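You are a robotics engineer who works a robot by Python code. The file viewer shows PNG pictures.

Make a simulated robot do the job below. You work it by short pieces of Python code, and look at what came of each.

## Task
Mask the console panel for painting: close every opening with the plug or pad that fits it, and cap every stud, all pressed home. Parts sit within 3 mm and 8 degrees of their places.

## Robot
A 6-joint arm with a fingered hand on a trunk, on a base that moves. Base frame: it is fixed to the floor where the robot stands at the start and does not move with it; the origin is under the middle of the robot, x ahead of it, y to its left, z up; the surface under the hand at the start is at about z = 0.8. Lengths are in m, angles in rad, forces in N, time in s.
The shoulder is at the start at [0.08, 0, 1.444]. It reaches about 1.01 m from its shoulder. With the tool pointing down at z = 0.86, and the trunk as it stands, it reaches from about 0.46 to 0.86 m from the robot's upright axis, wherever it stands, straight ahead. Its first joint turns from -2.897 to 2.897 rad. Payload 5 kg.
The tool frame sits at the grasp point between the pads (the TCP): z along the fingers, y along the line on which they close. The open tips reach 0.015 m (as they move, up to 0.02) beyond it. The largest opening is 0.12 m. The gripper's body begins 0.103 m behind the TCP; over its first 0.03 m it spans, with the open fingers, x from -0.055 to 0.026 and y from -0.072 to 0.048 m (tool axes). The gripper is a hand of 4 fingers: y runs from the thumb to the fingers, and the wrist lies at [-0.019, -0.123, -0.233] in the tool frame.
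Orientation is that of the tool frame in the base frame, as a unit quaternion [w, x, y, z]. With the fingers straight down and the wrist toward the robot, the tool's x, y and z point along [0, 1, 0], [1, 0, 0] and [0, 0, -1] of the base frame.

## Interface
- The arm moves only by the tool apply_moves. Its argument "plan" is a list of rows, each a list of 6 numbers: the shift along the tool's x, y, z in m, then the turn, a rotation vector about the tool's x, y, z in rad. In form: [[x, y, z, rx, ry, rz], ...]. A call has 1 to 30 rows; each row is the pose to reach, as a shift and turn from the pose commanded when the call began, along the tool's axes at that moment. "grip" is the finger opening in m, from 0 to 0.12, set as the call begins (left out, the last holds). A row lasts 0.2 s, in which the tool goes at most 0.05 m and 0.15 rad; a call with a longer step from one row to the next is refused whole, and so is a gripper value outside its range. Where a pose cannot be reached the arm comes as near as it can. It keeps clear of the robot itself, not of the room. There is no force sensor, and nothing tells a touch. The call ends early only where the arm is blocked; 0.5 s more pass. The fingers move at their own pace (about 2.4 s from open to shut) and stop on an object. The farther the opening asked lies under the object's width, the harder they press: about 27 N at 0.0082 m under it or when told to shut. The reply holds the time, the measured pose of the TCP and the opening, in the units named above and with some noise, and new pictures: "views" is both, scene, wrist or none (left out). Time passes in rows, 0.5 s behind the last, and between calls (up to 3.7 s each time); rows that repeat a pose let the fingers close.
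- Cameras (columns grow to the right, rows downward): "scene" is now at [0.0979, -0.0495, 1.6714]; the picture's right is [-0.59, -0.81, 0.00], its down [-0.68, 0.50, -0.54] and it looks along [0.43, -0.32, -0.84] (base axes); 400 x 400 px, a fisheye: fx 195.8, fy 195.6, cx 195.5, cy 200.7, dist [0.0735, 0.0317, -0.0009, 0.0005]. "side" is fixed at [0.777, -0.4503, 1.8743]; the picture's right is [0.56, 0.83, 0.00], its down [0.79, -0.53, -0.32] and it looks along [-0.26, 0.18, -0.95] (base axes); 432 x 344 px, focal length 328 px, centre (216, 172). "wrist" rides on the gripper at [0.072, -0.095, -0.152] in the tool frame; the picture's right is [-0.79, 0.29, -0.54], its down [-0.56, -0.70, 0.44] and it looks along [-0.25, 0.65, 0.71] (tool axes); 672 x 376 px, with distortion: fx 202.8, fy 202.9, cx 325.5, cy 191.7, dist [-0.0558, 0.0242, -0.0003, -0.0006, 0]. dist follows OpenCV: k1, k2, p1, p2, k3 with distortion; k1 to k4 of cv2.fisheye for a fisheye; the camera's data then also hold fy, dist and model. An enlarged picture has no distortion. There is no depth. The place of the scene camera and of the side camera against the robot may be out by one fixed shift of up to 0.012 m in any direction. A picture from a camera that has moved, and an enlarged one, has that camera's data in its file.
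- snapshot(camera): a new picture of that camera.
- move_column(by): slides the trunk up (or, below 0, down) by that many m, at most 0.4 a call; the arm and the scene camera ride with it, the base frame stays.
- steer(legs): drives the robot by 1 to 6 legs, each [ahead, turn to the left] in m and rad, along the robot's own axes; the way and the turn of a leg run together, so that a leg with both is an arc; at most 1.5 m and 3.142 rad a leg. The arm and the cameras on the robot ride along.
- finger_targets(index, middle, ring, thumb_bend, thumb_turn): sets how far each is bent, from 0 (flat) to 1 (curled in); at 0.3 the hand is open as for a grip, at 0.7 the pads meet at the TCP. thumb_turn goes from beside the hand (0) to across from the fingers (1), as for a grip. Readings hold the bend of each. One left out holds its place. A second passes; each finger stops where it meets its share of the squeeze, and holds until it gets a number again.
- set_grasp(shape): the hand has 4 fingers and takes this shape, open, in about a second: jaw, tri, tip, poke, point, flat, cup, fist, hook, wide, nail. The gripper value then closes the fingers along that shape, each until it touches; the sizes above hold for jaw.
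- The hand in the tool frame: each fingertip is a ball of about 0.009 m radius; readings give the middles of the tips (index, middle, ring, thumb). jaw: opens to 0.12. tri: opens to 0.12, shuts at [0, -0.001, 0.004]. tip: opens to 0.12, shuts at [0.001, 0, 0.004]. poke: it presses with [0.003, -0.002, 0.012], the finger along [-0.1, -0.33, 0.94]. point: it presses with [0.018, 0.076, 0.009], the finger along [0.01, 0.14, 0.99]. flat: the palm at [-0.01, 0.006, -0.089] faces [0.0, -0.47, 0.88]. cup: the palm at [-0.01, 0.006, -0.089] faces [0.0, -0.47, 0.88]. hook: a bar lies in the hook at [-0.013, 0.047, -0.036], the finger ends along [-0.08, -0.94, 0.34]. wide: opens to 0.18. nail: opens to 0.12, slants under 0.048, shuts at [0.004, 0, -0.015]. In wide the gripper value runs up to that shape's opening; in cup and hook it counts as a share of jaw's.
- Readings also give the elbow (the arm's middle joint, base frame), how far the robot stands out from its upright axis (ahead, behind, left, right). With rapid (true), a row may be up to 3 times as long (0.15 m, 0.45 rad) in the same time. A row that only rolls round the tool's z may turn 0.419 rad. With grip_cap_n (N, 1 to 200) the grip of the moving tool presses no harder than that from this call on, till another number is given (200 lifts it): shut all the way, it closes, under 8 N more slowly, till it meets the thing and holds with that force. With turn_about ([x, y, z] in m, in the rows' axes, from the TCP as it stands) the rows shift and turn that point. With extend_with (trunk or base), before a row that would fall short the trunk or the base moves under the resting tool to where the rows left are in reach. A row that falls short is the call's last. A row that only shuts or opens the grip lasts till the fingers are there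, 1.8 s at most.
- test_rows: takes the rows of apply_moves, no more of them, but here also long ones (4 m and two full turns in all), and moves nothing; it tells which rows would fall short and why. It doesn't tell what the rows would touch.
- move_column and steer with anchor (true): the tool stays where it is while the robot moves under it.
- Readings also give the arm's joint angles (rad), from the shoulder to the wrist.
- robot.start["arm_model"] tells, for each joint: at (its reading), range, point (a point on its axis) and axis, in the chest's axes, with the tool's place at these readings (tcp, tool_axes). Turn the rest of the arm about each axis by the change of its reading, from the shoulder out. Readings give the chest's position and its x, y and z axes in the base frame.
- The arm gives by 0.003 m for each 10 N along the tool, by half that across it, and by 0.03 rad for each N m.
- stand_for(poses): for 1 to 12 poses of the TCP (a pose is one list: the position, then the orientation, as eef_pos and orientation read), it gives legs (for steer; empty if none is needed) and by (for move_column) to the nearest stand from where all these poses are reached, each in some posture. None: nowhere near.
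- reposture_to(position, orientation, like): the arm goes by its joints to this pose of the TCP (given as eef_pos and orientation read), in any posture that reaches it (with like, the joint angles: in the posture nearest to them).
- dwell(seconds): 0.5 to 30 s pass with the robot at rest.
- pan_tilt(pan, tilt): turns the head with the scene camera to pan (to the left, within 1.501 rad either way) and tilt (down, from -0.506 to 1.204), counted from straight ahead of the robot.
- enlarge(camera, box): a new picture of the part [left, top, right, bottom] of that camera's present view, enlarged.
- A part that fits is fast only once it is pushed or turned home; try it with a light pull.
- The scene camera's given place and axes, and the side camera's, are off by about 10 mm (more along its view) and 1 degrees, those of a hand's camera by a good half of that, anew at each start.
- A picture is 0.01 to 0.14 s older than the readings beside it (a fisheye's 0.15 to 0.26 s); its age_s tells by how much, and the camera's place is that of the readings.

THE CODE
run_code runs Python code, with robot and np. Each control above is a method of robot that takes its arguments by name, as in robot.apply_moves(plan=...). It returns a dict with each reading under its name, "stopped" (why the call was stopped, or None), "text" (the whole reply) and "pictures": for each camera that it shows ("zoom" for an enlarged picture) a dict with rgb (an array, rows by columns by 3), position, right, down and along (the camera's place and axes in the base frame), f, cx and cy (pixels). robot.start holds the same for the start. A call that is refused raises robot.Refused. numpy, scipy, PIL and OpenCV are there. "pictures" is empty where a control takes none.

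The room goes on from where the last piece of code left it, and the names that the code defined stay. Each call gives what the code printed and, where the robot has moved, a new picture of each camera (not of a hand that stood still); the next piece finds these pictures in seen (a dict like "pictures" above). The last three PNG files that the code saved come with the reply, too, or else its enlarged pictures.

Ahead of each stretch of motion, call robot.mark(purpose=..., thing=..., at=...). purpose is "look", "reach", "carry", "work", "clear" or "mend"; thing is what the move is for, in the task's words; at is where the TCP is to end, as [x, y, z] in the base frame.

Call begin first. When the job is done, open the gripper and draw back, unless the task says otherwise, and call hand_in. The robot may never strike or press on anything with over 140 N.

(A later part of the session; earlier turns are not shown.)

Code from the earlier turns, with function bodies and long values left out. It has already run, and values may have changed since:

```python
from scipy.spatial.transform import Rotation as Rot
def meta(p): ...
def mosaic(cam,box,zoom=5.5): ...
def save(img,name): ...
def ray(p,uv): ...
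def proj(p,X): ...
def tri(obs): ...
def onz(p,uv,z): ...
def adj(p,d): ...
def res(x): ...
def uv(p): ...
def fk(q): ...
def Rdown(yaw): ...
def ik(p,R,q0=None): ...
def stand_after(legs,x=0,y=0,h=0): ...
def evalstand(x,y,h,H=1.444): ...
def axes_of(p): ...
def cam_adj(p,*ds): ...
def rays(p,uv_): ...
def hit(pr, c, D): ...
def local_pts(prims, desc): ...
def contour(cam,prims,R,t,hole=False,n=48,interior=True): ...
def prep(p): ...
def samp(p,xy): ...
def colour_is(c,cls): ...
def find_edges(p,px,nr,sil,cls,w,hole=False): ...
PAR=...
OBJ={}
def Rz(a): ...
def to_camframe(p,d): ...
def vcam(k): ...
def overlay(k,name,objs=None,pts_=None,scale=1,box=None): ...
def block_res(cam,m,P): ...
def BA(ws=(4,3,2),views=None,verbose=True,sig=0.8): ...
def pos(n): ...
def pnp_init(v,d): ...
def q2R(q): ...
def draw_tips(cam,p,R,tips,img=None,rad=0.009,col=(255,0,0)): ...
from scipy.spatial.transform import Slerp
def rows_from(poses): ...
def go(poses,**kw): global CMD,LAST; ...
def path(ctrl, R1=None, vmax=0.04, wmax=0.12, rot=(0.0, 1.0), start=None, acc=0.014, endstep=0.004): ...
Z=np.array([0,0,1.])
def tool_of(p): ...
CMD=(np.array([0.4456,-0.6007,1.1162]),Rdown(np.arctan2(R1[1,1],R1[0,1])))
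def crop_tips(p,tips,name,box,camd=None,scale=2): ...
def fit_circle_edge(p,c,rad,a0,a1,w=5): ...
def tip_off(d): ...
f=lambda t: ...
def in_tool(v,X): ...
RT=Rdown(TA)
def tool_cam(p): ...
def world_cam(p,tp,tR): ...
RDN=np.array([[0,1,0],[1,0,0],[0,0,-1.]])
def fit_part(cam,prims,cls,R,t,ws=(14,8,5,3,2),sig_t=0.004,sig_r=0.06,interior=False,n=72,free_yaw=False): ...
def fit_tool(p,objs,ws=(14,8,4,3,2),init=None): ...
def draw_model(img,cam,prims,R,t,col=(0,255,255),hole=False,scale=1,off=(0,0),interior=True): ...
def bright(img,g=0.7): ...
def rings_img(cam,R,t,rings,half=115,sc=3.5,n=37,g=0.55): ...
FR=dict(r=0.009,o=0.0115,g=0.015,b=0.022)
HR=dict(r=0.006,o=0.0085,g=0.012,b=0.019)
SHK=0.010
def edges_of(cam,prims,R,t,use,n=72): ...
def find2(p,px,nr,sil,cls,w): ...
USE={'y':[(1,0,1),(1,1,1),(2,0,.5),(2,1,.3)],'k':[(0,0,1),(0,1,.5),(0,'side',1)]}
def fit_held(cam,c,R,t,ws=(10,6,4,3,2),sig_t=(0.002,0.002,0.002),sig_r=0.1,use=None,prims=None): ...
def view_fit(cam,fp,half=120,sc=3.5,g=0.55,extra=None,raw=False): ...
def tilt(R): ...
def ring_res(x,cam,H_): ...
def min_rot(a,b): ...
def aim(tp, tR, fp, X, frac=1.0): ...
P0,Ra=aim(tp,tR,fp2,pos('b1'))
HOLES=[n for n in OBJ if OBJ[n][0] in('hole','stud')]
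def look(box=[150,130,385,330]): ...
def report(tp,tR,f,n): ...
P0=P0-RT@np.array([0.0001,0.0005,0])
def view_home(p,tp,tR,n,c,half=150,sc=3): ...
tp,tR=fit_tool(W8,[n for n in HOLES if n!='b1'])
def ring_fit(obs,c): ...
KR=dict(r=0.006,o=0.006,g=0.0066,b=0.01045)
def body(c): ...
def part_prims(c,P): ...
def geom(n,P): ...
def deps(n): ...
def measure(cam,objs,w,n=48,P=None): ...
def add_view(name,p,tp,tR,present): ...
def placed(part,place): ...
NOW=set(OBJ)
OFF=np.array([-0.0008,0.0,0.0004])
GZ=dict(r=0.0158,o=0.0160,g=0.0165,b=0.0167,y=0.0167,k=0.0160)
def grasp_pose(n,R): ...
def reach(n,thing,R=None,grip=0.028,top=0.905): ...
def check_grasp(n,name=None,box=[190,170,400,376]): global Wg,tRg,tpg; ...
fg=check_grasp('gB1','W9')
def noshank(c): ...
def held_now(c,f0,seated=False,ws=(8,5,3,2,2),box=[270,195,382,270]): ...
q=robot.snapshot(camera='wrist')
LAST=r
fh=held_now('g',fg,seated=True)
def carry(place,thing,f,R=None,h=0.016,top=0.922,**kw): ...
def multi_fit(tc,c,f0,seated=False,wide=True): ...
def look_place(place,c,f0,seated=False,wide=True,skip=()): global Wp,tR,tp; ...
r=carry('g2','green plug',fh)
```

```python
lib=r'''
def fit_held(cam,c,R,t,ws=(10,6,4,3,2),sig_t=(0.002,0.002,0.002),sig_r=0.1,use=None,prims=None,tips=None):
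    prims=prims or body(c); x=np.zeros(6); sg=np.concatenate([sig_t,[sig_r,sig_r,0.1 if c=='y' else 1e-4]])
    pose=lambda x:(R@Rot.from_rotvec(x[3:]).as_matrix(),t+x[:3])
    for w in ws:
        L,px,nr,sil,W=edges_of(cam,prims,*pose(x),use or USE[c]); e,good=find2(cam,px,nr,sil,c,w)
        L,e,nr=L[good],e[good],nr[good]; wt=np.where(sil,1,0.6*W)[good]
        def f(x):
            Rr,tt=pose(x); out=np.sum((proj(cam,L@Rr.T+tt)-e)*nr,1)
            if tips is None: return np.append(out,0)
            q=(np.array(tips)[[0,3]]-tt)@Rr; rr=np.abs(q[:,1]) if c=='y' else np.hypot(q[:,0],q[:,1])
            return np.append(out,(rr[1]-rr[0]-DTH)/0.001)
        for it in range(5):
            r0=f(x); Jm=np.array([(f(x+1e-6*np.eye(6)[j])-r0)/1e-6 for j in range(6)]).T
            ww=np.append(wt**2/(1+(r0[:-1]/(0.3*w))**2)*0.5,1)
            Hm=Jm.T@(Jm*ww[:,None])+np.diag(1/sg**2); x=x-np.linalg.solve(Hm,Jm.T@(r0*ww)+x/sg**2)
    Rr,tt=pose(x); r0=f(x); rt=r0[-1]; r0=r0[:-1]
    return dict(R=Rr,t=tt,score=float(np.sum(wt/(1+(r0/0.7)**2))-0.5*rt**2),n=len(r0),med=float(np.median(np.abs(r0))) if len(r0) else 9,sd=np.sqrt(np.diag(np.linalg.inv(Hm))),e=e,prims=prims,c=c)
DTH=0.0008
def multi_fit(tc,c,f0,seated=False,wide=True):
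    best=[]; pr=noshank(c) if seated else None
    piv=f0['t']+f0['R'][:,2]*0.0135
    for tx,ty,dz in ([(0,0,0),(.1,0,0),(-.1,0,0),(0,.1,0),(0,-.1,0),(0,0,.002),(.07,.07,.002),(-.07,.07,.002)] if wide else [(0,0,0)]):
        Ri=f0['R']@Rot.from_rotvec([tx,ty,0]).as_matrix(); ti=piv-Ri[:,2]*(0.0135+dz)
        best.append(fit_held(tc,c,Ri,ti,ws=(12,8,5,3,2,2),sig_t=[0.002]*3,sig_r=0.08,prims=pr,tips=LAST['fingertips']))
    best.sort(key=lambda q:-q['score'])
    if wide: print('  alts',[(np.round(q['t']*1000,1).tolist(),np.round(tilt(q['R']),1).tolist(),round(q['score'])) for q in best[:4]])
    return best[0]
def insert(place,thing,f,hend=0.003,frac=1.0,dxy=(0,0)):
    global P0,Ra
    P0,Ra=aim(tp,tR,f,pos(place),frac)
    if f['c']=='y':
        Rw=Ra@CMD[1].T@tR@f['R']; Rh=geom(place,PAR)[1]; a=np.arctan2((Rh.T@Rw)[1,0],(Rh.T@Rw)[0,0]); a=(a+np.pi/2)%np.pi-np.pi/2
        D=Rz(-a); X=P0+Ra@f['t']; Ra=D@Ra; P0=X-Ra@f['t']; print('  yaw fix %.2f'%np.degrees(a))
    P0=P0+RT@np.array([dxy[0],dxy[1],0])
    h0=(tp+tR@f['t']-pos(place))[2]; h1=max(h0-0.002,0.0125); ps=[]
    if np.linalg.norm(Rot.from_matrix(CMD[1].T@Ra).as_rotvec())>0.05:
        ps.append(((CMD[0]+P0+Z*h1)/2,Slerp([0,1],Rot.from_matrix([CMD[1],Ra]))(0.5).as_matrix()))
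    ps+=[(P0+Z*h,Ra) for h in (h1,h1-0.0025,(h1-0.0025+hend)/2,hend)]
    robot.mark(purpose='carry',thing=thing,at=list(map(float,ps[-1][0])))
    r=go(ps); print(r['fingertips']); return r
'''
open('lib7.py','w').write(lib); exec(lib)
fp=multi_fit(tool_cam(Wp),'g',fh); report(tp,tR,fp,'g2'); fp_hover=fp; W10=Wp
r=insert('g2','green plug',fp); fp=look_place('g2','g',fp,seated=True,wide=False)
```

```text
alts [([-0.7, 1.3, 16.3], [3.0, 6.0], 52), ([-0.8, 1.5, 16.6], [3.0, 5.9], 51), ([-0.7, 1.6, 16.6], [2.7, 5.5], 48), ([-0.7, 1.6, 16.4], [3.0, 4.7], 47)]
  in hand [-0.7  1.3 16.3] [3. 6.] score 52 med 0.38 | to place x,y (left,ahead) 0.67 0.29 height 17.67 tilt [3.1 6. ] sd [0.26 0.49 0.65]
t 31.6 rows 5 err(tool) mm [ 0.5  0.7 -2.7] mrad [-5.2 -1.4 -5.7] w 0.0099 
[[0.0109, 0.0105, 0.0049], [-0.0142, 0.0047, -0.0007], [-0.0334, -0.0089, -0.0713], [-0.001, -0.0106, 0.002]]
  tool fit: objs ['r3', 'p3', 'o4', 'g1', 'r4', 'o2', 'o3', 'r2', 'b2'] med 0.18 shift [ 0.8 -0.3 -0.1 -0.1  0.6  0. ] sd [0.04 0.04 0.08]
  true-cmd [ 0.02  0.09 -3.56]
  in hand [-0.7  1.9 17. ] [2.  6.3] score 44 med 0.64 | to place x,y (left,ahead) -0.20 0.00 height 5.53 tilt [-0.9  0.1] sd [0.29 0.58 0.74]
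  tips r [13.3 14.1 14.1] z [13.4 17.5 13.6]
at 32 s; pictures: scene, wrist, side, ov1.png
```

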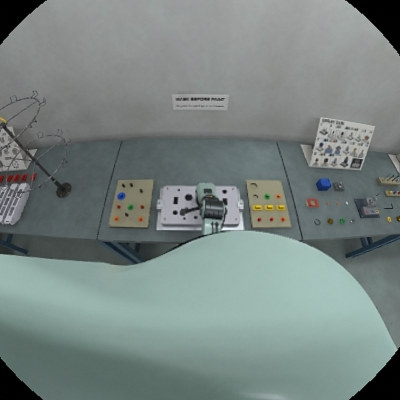

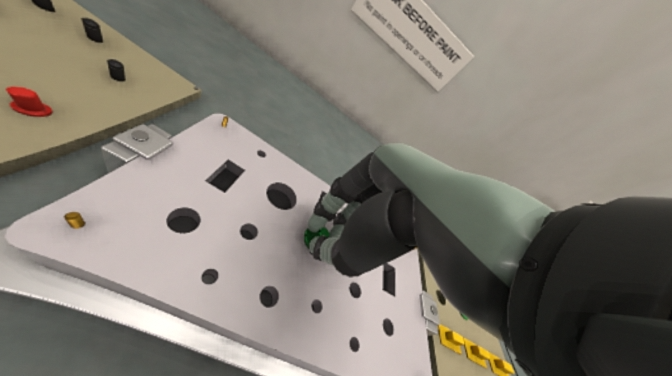

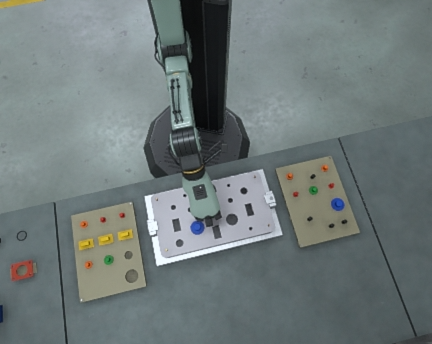

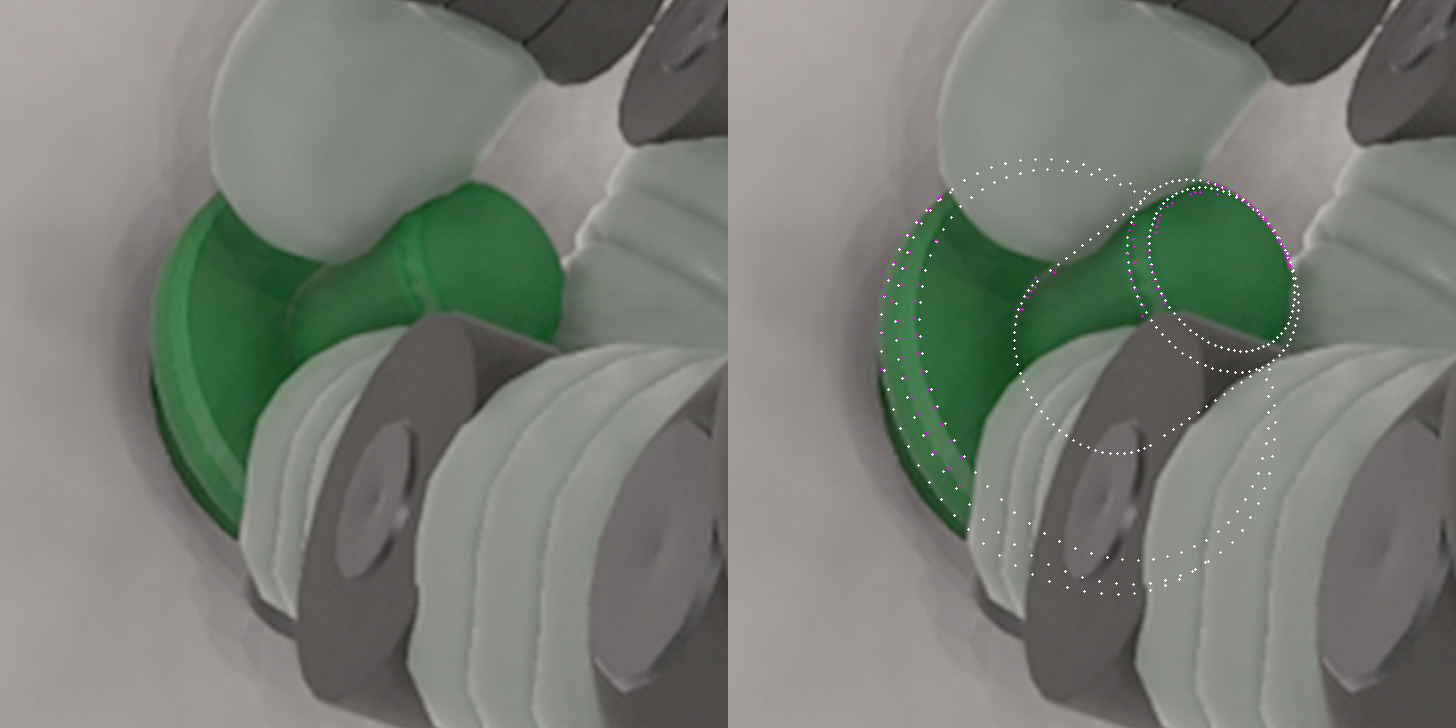

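```python
P0=P0+RT@np.array([-0.0002,-0.0009,0])
robot.mark(purpose='work',thing='green plug',at=list(map(float,P0)))
r=go([(P0+Z*h,Ra) for h in (0.001,-0.002,-0.005,-0.007)]); print(r['fingertips'])
fp=look_place('g2','g',fp,seated=True,wide=False)
```

```text
t 32.9 rows 4 err(tool) mm [ 0.9  1.5 -7.9] mrad [-15.2  -1.   -5.9] w 0.0096 
[[0.0109, 0.0105, 0.0049], [-0.0137, 0.0006, -0.004], [-0.0334, -0.0089, -0.0713], [-0.001, -0.0106, 0.002]]
  tool fit: objs ['r3', 'p3', 'o4', 'g1', 'r4', 'o2', 'o3', 'r2', 'b2'] med 0.18 shift [ 0.7 -0.1  0.7 -0.6  1.1 -1. ] sd [0.04 0.04 0.08]
  true-cmd [ 0.63  0.83 -8.32]
  in hand [-0.9  2.  17.3] [2.8 6.7] score 63 med 0.28 | to place x,y (left,ahead) -0.01 0.11 height 0.09 tilt [-0.2 -0. ] sd [0.2  0.39 0.52]
  tips r [13.2 14.3 14.3] z [13.8 20.3 13.7]
at 33 s; pictures: scene, wrist, side, ov1.png
```

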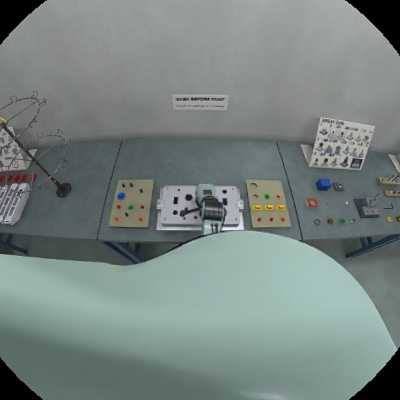

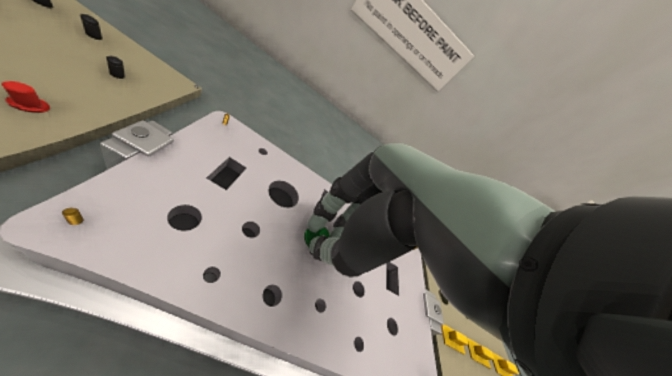

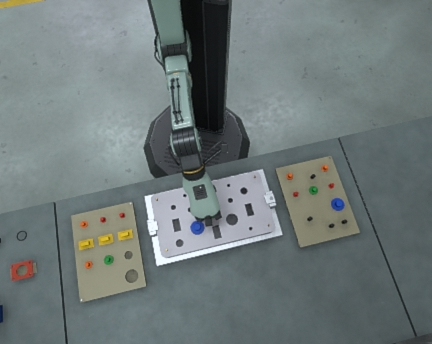

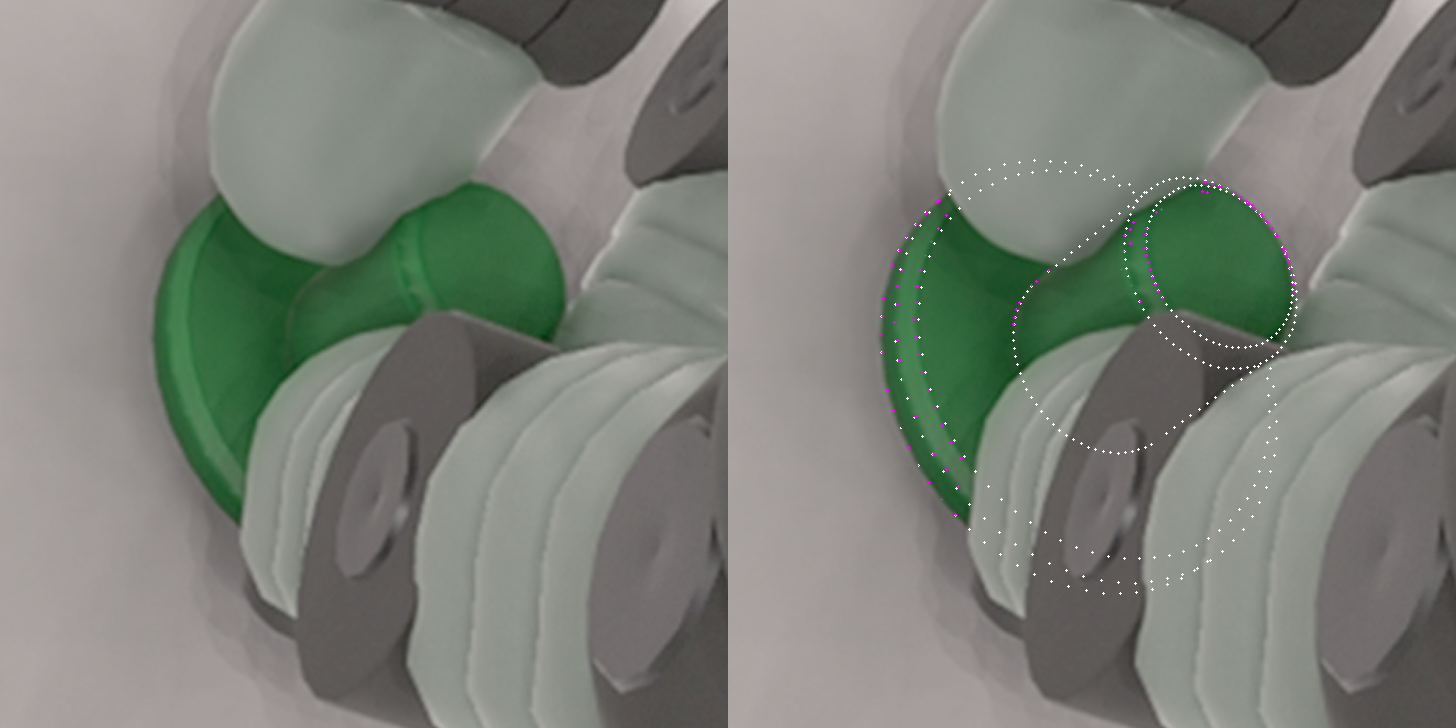

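```python
r=go([(P0+Z*h,Ra) for h in (-0.001,0.003)]); print(r['fingertips'])
fp=look_place('g2','g',fp,seated=True,wide=False)
```

```text
t 33.7 rows 2 err(tool) mm [ 0.2 -0.   1.3] mrad [ 0.4 -2.5 -4.4] w 0.0102 
[[0.0121, 0.0113, 0.005], [-0.0152, -0.0027, -0.0053], [-0.0334, -0.0089, -0.0713], [0.0006, -0.0119, 0.0017]]
  tool fit: objs ['r3', 'p3', 'o4', 'g1', 'r4', 'o2', 'o3', 'r2', 'b2'] med 0.19 shift [ 0.  -1.2  0.3 -0.1  1.4 -2.4] sd [0.04 0.04 0.08]
  true-cmd [ 0.66 -0.34  1.03]
  in hand [-0.8  3.  17.4] [2.6 5.2] score 60 med 0.51 | to place x,y (left,ahead) 0.17 -0.30 height 0.71 tilt [-0.2 -0.8] sd [0.21 0.41 0.57]
  tips r [14.2 17.2 16.2] z [13.6 21.4 14.3]
at 34 s; pictures: scene, wrist, side, ov1.png
```

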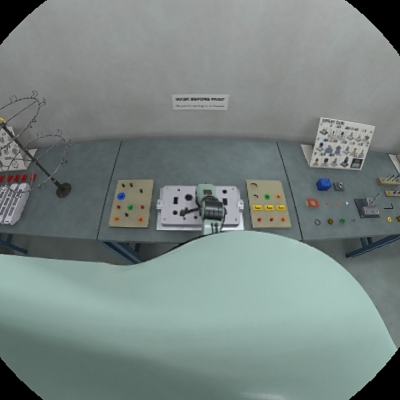

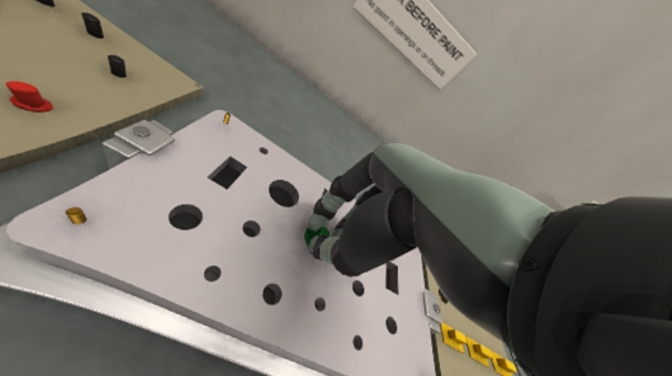

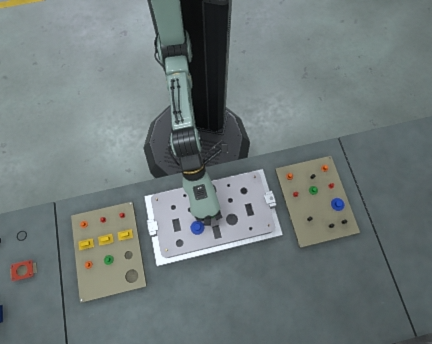

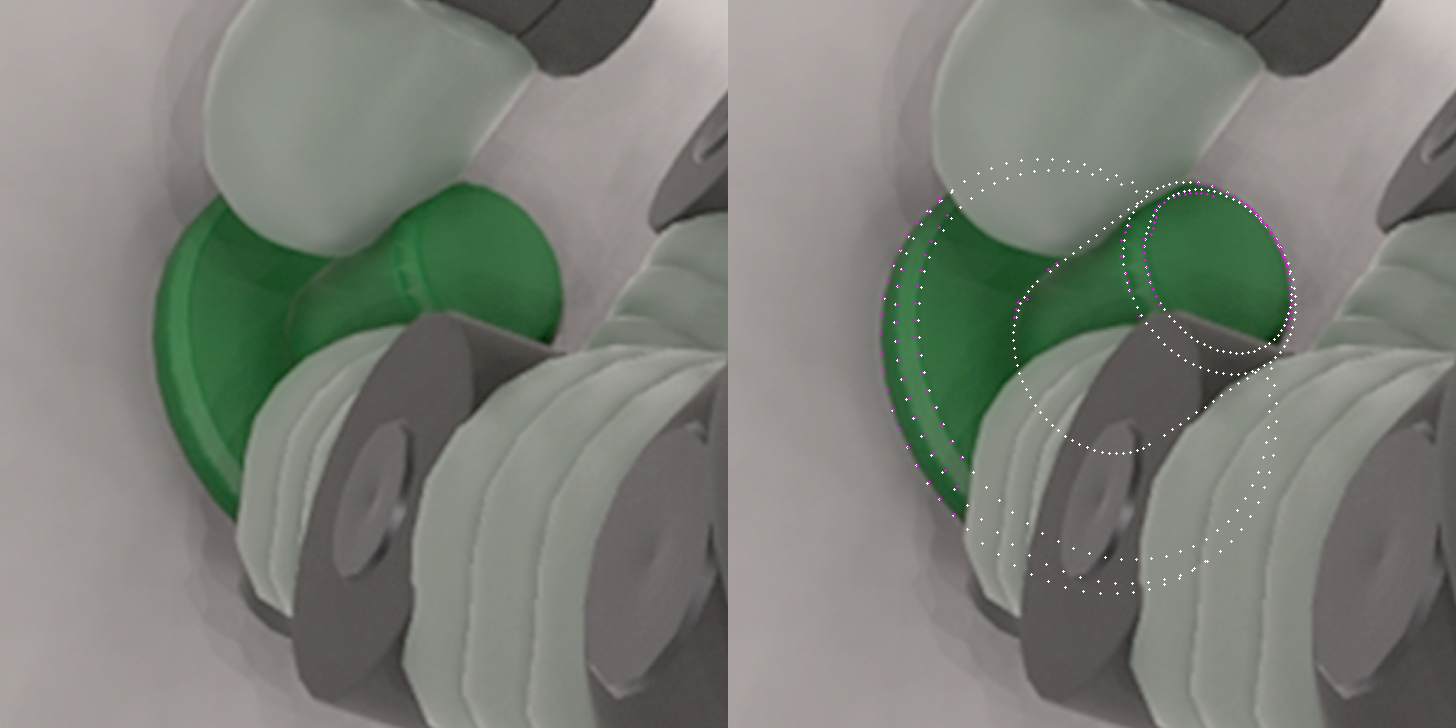

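```python
def seat_height(p,tp,tR,place,c,h0=0.0):
    cam=world_cam(p,tp,tR); out=[]
    for h in (h0,h0+0.002):
        f=fit_held(cam,c,geom(place,PAR)[1],pos(place)+Z*h,ws=(6,4,2,2),sig_t=[0.00015,0.00015,0.004],sig_r=0.004,prims=noshank(c)); out.append(f)
    f=max(out,key=lambda q:q['score']); print('  SEAT %s height %.2f mm score %.0f med %.2f'%(place,(f['t'][2]-PAR['zp'])*1000,f['score'],f['med'])); return f
seat_height(Wp,tp,tR,'g2','g')
add_view('W11',Wp,tp,tR,[n for n in NOW if n in HOLES and n!='g2']); placed('gB1','g2')
p=CMD[0]
robot.mark(purpose='clear',thing='green plug',at=list(map(float,p+Z*0.04)))
r=go([CMD],grip=0.03); print(r['shape'],r['fingertips'])
r=go(path([p+Z*0.02,p+Z*0.04],RT,rot=(0.3,1)))
tgt=pos('gB2')-RT@(np.array([0.0005,0,0.0165])+OFF)+Z*0.025
robot.mark(purpose='reach',thing='green plug',at=list(map(float,tgt)))
r=robot.set_grasp(shape='tip'); print(r['fingertips'])
r=go(path([np.array([*tgt[:2],0.912]),tgt],RT,acc=0.012),grip=0.03); print(r['fingertips'])
fg=check_grasp('gB2','W12')
```

```text
SEAT g2 height 0.17 mm score 64 med 0.43
t 35.4 rows 1 err(tool) mm [ 0.7  0.1 -0.1] mrad [-2.3 -2.  -4.5] w 0.0292 
tri [[0.0113, 0.0248, 0.004], [-0.0114, 0.024, 0.0051], [-0.0326, -0.0079, -0.0657], [0.0002, -0.0254, 0.0033]]
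t 36.6 rows 4 err(tool) mm [-0.8  0.5  0.3] mrad [-1.6 -1.1  2.4] w 0.0302 
[[0.0006, 0.0673, 0.0046], [-0.0121, -0.0043, -0.0522], [-0.0326, -0.0079, -0.0657], [0.0002, -0.0689, 0.0028]]
t 40.4 rows 13 err(tool) mm [0.5 0.9 0.8] mrad [1.6 1.1 0.7] w 0.029 
[[0.0008, 0.0236, 0.0046], [-0.0122, -0.0046, -0.0554], [-0.033, -0.0073, -0.0657], [0.0003, -0.0247, 0.0025]]
  tool fit: objs ['y3', 'y2', 'gB2', 'y1'] med 1.23 shift [-0.  -1.6 -1.4 -1.2 -0.  -1. ] sd [0.12 0.11 0.24]
  true-cmd [-0.97  0.75  1.79] part in tool [ 0.85 -0.8  40.1 ] want (0, 2.2, 16.5)
  part fit [-0.02 -0.3  41.39] [-0.  -0.1] score 93 med 0.47
at 40 s; pictures: scene, wrist, side, ov1.png
```

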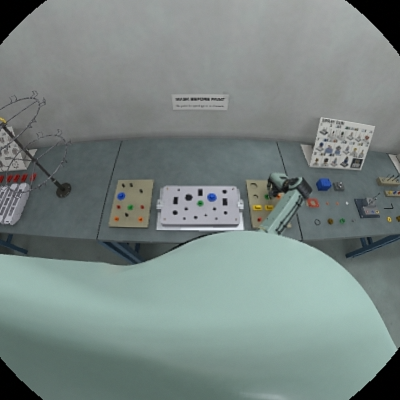

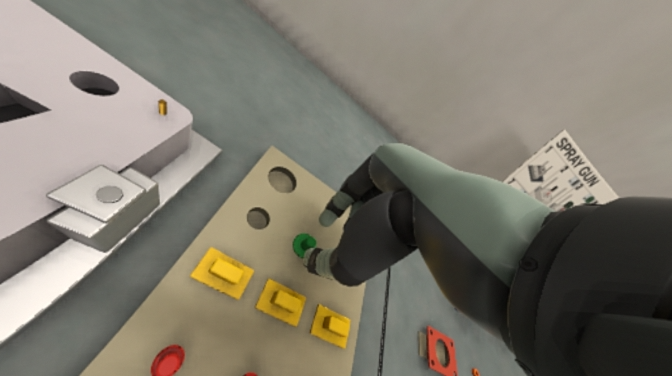

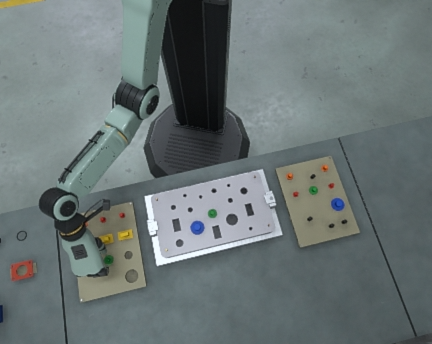

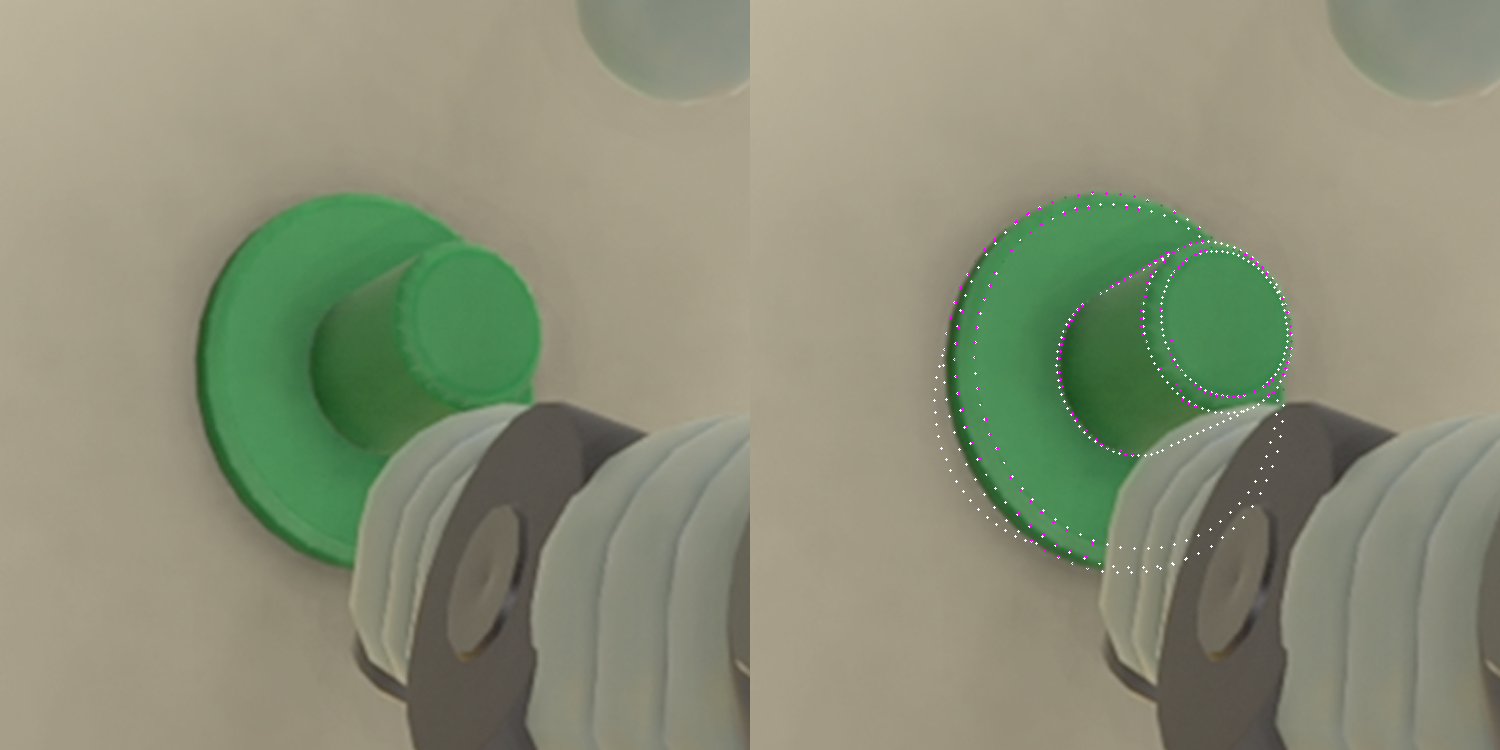

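```python
cam=vcam('W12'); ims=[]
for n in ['y1','y2','y3']:
    pr,R,t=geom(n,PAR); f=dict(R=R,t=t,c='y',prims=noshank('y'),e=np.zeros((0,2))); ims.append(view_fit(cam,f,half=210,sc=2,g=0.9))
cam=vcam('W9'); pr,R,t=geom('y1',PAR); f=dict(R=R,t=t,c='y',prims=noshank('y'),e=np.zeros((0,2))); ims.append(view_fit(cam,f,half=210,sc=2,g=0.9))
save(np.concatenate([np.concatenate(ims[:2],1),np.concatenate(ims[2:],1)],0),'ov1.png')
```

```text
at 40 s; pictures: ov1.png
```

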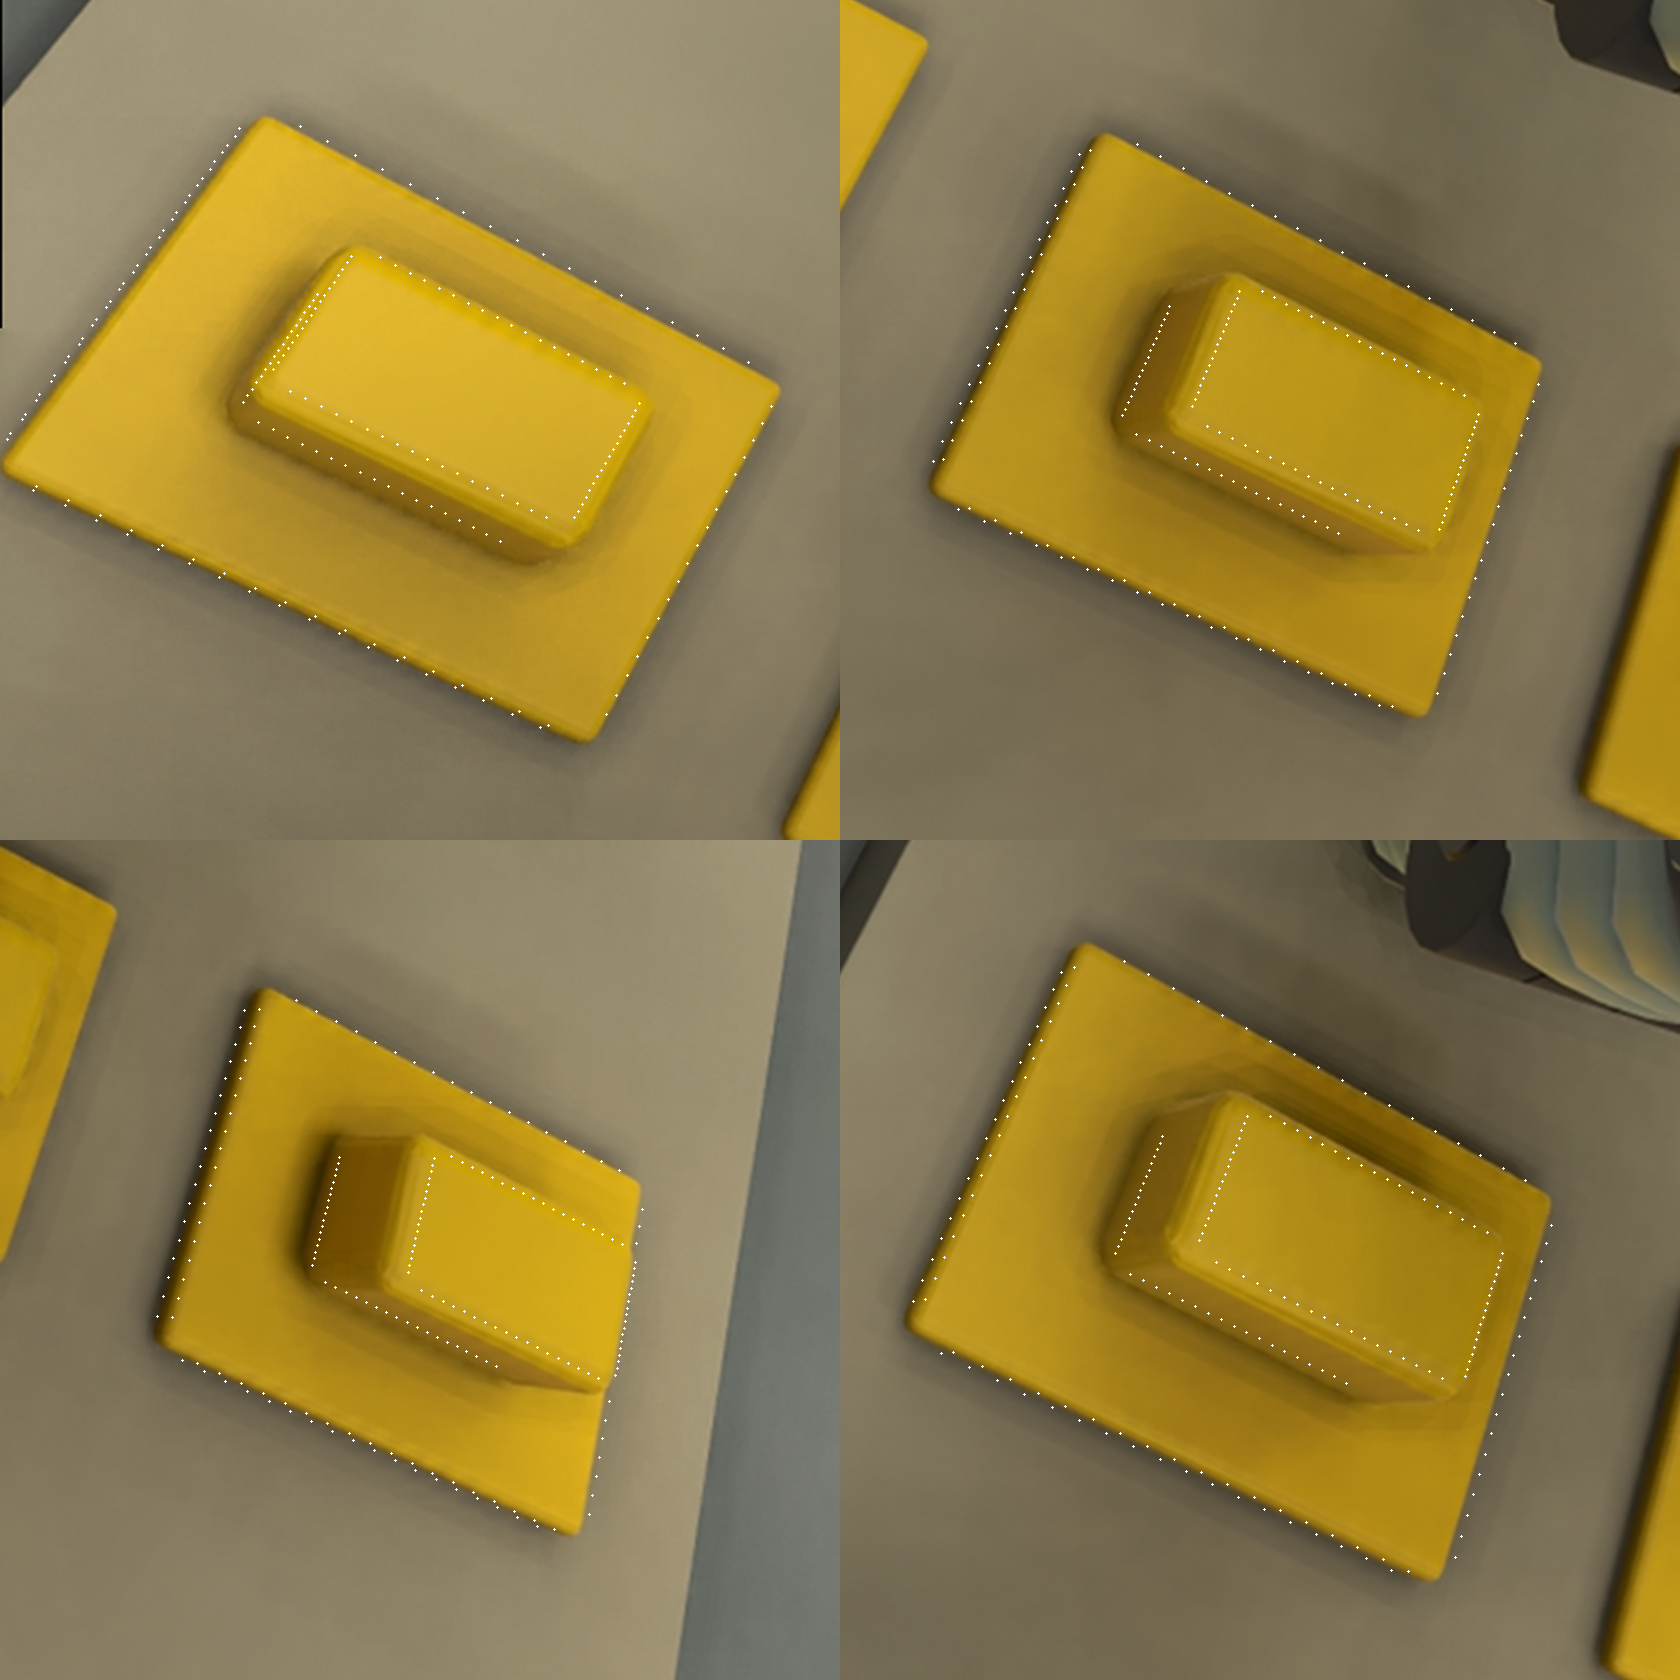

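```python
lib=r'''
def part_prims(c,P):
    if c=='k': return [('cyl',P['cr'],0,P['ch'])]
    if c=='y': return [('box',P['fa'],P['fw'],P['y0'],P['y1']),('box',0.0117,0.0057,0.003,0.0168)]
    return body(c)[1:]
def body(c):
    if c=='k': return [('cyl',PAR['cr'],0,PAR['ch'])]
    if c=='y': return [('box',0.019,0.010,-SHK,0),('box',PAR['fa'],PAR['fw'],PAR['y0'],PAR['y1']),('box',0.012,0.006,0.003,0.016),('box',0.0107,0.0047,0.016,0.0176)]
    return [('cyl',HR[c]-0.001,-SHK,0),('cyl',FR[c],0,0.0019),('cyl',FR[c]-0.00125,0.0019,0.0029),('cyl',KR[c],0.0029,0.0169),('cyl',KR[c]-0.001,0.0169,0.0179)]
_deps=deps
def deps(n): return [d for d in _deps(n) if d not in('ka','kw')]+(['y0','y1'] if OBJ[n][1]=='y' and OBJ[n][0]!='hole' else [])
def measure(cam,objs,w,n=48,P=None):
    P=P or PAR; out=[]
    for nme in sorted(objs):
        pr,R,t=geom(nme,P); hole=OBJ[nme][0]=='hole'
        if (t-cam['position'])@cam['along']<0.06: continue
        c=proj(cam,t); H,W=cam['rgb'].shape[:2]
        if not(-150<c[0]<W+150 and -150<c[1]<H+150): continue
        ct=contour(cam,pr,R,t,hole=hole,n=n,interior=False)
        if ct is None: continue
        D,px,nr,sil=ct
        e,good=find_edges(cam,px,nr,sil,OBJ[nme][1],w,hole)
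        if good.sum()>=max(6,0.3*sil.sum()): out.append((nme,D[good],e[good],nr[good],np.where(sil[good],1,0.3)))
    return out
'''
open('lib8.py','w').write(lib); exec(lib)
PAR['y0']=0.0005; PAR['y1']=0.0025
BA(ws=(4,3,2))
for n in ['gB2','oB1','oB2','rB1','rB2','y1','y2','y3']: print(n,uv(pos(n))*1000,np.degrees(PAR.get(n+'.a',0)))
tpg,tRg=fit_tool(Wg,list(NOW)); t=tRg.T@(pos('gB2')-tpg); print(t*1000, CMD[1].T@(tpg-CMD[0])*1000)
```

```text
{'S0': (25, 0.17), 'C0': (38, 0.13), 'W0': (26, 0.12), 'W1': (21, 0.11), 'C1': (38, 0.14), 'W2': (6, 0.22), 'W4': (11, 0.12), 'W8': (10, 0.14), 'W9': (5, 0.16), 'W11': (9, 0.11), 'W12': (4, 0.22)}
{'zp': np.float64(851.06), 'zt': np.float64(813.1), 'tf': np.float64(0.02), 'hr': np.float64(6.03), 'ho': np.float64(8.52), 'hg': np.float64(12.01), 'hb': np.float64(18.96), 'ha': np.float64(20.04), 'hw': np.float64(11.04), 'fr': np.float64(9.14), 'fo': np.float64(11.76), 'fg': np.float64(15.25), 'fb': np.float64(22.31), 'fa': np.float64(22.78), 'fw': np.float64(13.92), 'kr': np.float64(5.94), 'ko': np.float64(5.92), 'kg': np.float64(6.49), 'kb': np.float64(10.37), 'ka': np.float64(11.38), 'kw': np.float64(4.93), 'kh': np.float64(16.22), 'sr': np.float64(2.93), 'sh': np.float64(12.35), 'cr': np.float64(6.35), 'ch': np.float64(18.62), 'y0': np.float64(2.52), 'y1': np.float64(2.51)}
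sd mm zp,x,y [1.139  0.7346 0.7621]
side [5.2045 4.4464 6.0314 1.5658 1.8033 6.5337] [1.1836 2.0334 0.9037 1.5453 1.038  1.0279]
scene [ -5.1214  -0.2176   3.0757  26.3365  -6.8659 -12.42  ] [1.6461 1.681  1.9006 2.2625 2.2349 2.2929]
wrist [  1.6521  -4.4204 -20.2232   1.0667  13.632   -7.5698] [0.3817 0.4288 1.3488 0.9564 0.869  0.9702]
S0 [0. 0. 0. 0. 0. 0.]
C0 [-0.1497  0.555   0.0517  0.6953 -0.3842 -1.1464]
W0 [-0.0988 -0.1632 -0.6729 -1.1194 -0.7497 -1.6723]
W1 [-0.0149 -0.4046 -0.2082  0.6441 -0.5272  0.3622]
C1 [ 0.0078 -0.5615 -0.0025  0.3581  0.1096  0.6496]
W2 [-0.7298  0.661  -0.441   0.9273 -1.8015 -0.1134]
W4 [-0.1086 -0.9179  0.2863  1.0122  1.4025 -0.4592]
W8 [ 0.0101  0.195  -0.2443  0.2804  0.1588  0.3361]
W9 [-0.0275  0.3339  0.4361 -0.4428 -0.5362 -0.3905]
W11 [ 0.6744 -0.0972  0.2134 -0.6476  1.2242  0.5587]
W12 [ 0.1314  0.2498  0.5518 -0.469   0.9237  1.1702]
gB2 [ 749.7741 -447.9877  813.0957] 0.0
oB1 [ 750.0282 -510.1051  813.0957] 0.0
oB2 [ 621.71   -510.5063  813.0957] 0.0
rB1 [ 621.3192 -386.2452  813.0957] 0.0
rB2 [ 621.5112 -448.3742  813.0957] 0.0
y1 [ 685.5165 -386.1732  813.0957] 90.12765472258197
y2 [ 685.7369 -448.2477  813.0957] 90.14448193843182
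y3 [ 685.9286 -510.4032  813.0957] 90.19603339565221
  tool fit: objs ['gB2', 'y1', 'y2', 'y3'] med 0.23 shift [-0.  -0.6 -0.4 -0.2 -0.5 -1.5] sd [0.09 0.08 0.17]
[ 0.0839 -0.4325 41.1454] [0.0106 0.3741 0.8007]
at 40 s; pictures: none, as the robot has not moved
```

```python
GY={c:0.0 for c in 'rogbyk'}; GX=0.0005; GZ.update(g=0.0167,b=0.017,y=0.017)
tgt=CMD[0]+CMD[1]@(t-np.array([GX,0,GZ['g']]))
robot.mark(purpose='reach',thing='green plug',at=list(map(float,tgt)))
r=go(path([tgt+Z*0.012,tgt],RT,acc=0.012,endstep=0.003))
r=go([CMD],grip=0.0,grip_cap_n=12); print(r['fingertips'])
fh=held_now('g',dict(R=RDN,t=np.array([GX,0,GZ['g']])),seated=True)
```

```text
t 41.6 rows 4 err(tool) mm [1.7 1.  0.2] mrad [-1.6 -1.1  2.4] w 0.029 
t 42.9 rows 1 err(tool) mm [ 1.8  1.2 -0.3] mrad [-1.6 -1.1  2.4] w 0.0069 
[[0.0024, 0.0117, 0.0056], [-0.0121, -0.0041, -0.0566], [-0.0336, -0.0076, -0.0672], [0.0003, -0.0166, 0.0039]]
  held [-0.12 -0.8  18.33] [-0.2  0.9] score 59 med 0.30 tips r [12.6 12.6 16. ] z [12.9 74.9 14.2]
at 43 s; pictures: scene, wrist, side, ov1.png
```

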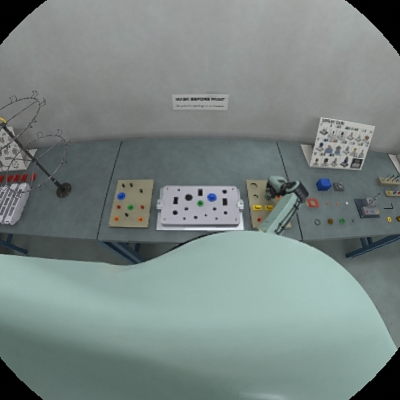

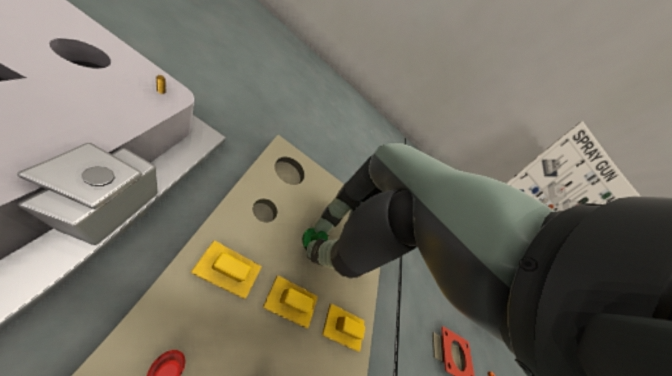

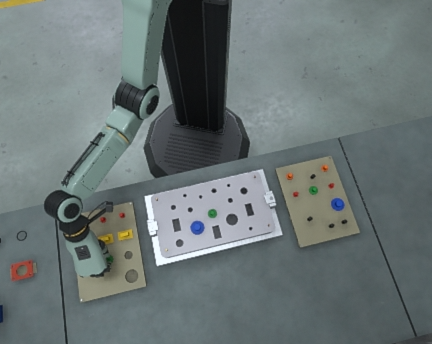

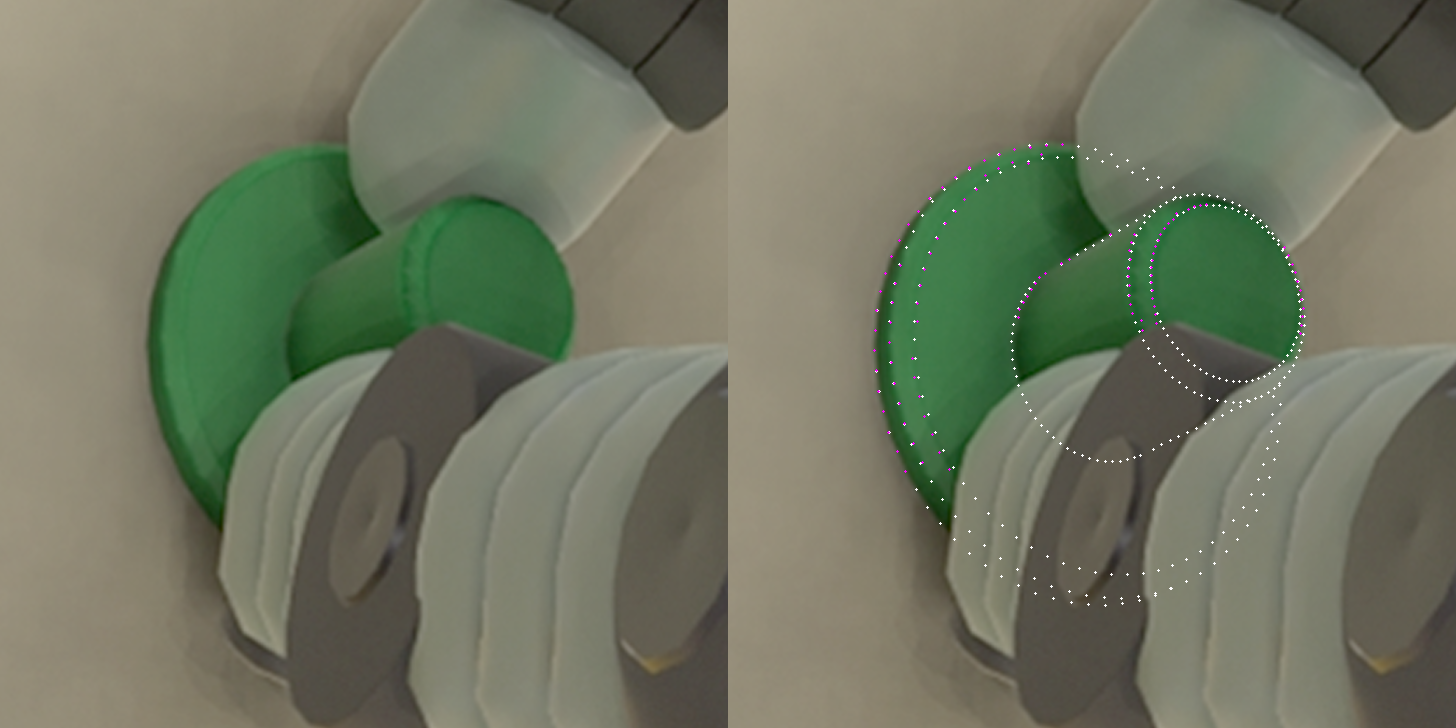

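```python
Wq=mosaic('wrist',[190,190,400,376],zoom=6); tq,Rq=fit_tool(Wq,list(NOW)); t=Rq.T@(pos('gB2')-tq); print('seated in tool',t*1000,'true-cmd',CMD[1].T@(tq-CMD[0])*1000)
DTH=0.0015; OFF=np.array([0.0,0.0005,0.0002])
fh['t']=t; fh['R']=RDN
r=carry('g3','green plug',fh); fp=look_place('g3','g',fh)
```

```text
tool fit: objs ['gB2', 'y1', 'y2', 'y3'] med 0.26 shift [ 0.4  0.1 -0.3 -1.4  0.4  0.1] sd [0.05 0.06 0.18]
seated in tool [ 0.4859 -0.876  17.5136] true-cmd [-0.029   1.2883 -0.0154]
t 45.9 rows 13 err(tool) mm [-0.9 -0.5  1.2] mrad [ 1.1 -1.6  2.4] w 0.0075 
[[0.003, 0.0116, 0.0052], [-0.0113, -0.0019, -0.0689], [-0.0326, -0.0047, -0.0777], [0.0014, -0.0156, 0.0023]]
  tool fit: objs ['P_b1', 'P_g2', 'o2', 'p1', 'p2'] med 0.18 shift [-0.2  0.5 -0.3  0.2 -0.9 -0.3] sd [0.09 0.08 0.2 ]
  true-cmd [-0.25 -0.35  0.27]
  alts [([1.6, -1.4, 16.8], [-1.7, 3.1], 57), ([1.6, -1.6, 16.6], [-1.6, 3.2], 55), ([1.6, -1.5, 16.7], [-1.6, 3.0], 55), ([1.5, -1.4, 16.9], [-1.5, 2.9], 54)]
  in hand [ 1.6 -1.4 16.8] [-1.7  3.1] score 57 med 0.36 | to place x,y (left,ahead) 0.79 -1.40 height 16.61 tilt [-1.5  3. ] sd [0.22 0.36 0.54]
  tips r [12.5 11.6 14.9] z [12.3 85.9 13.7]
at 46 s; pictures: scene, wrist, side, ov1.png
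```

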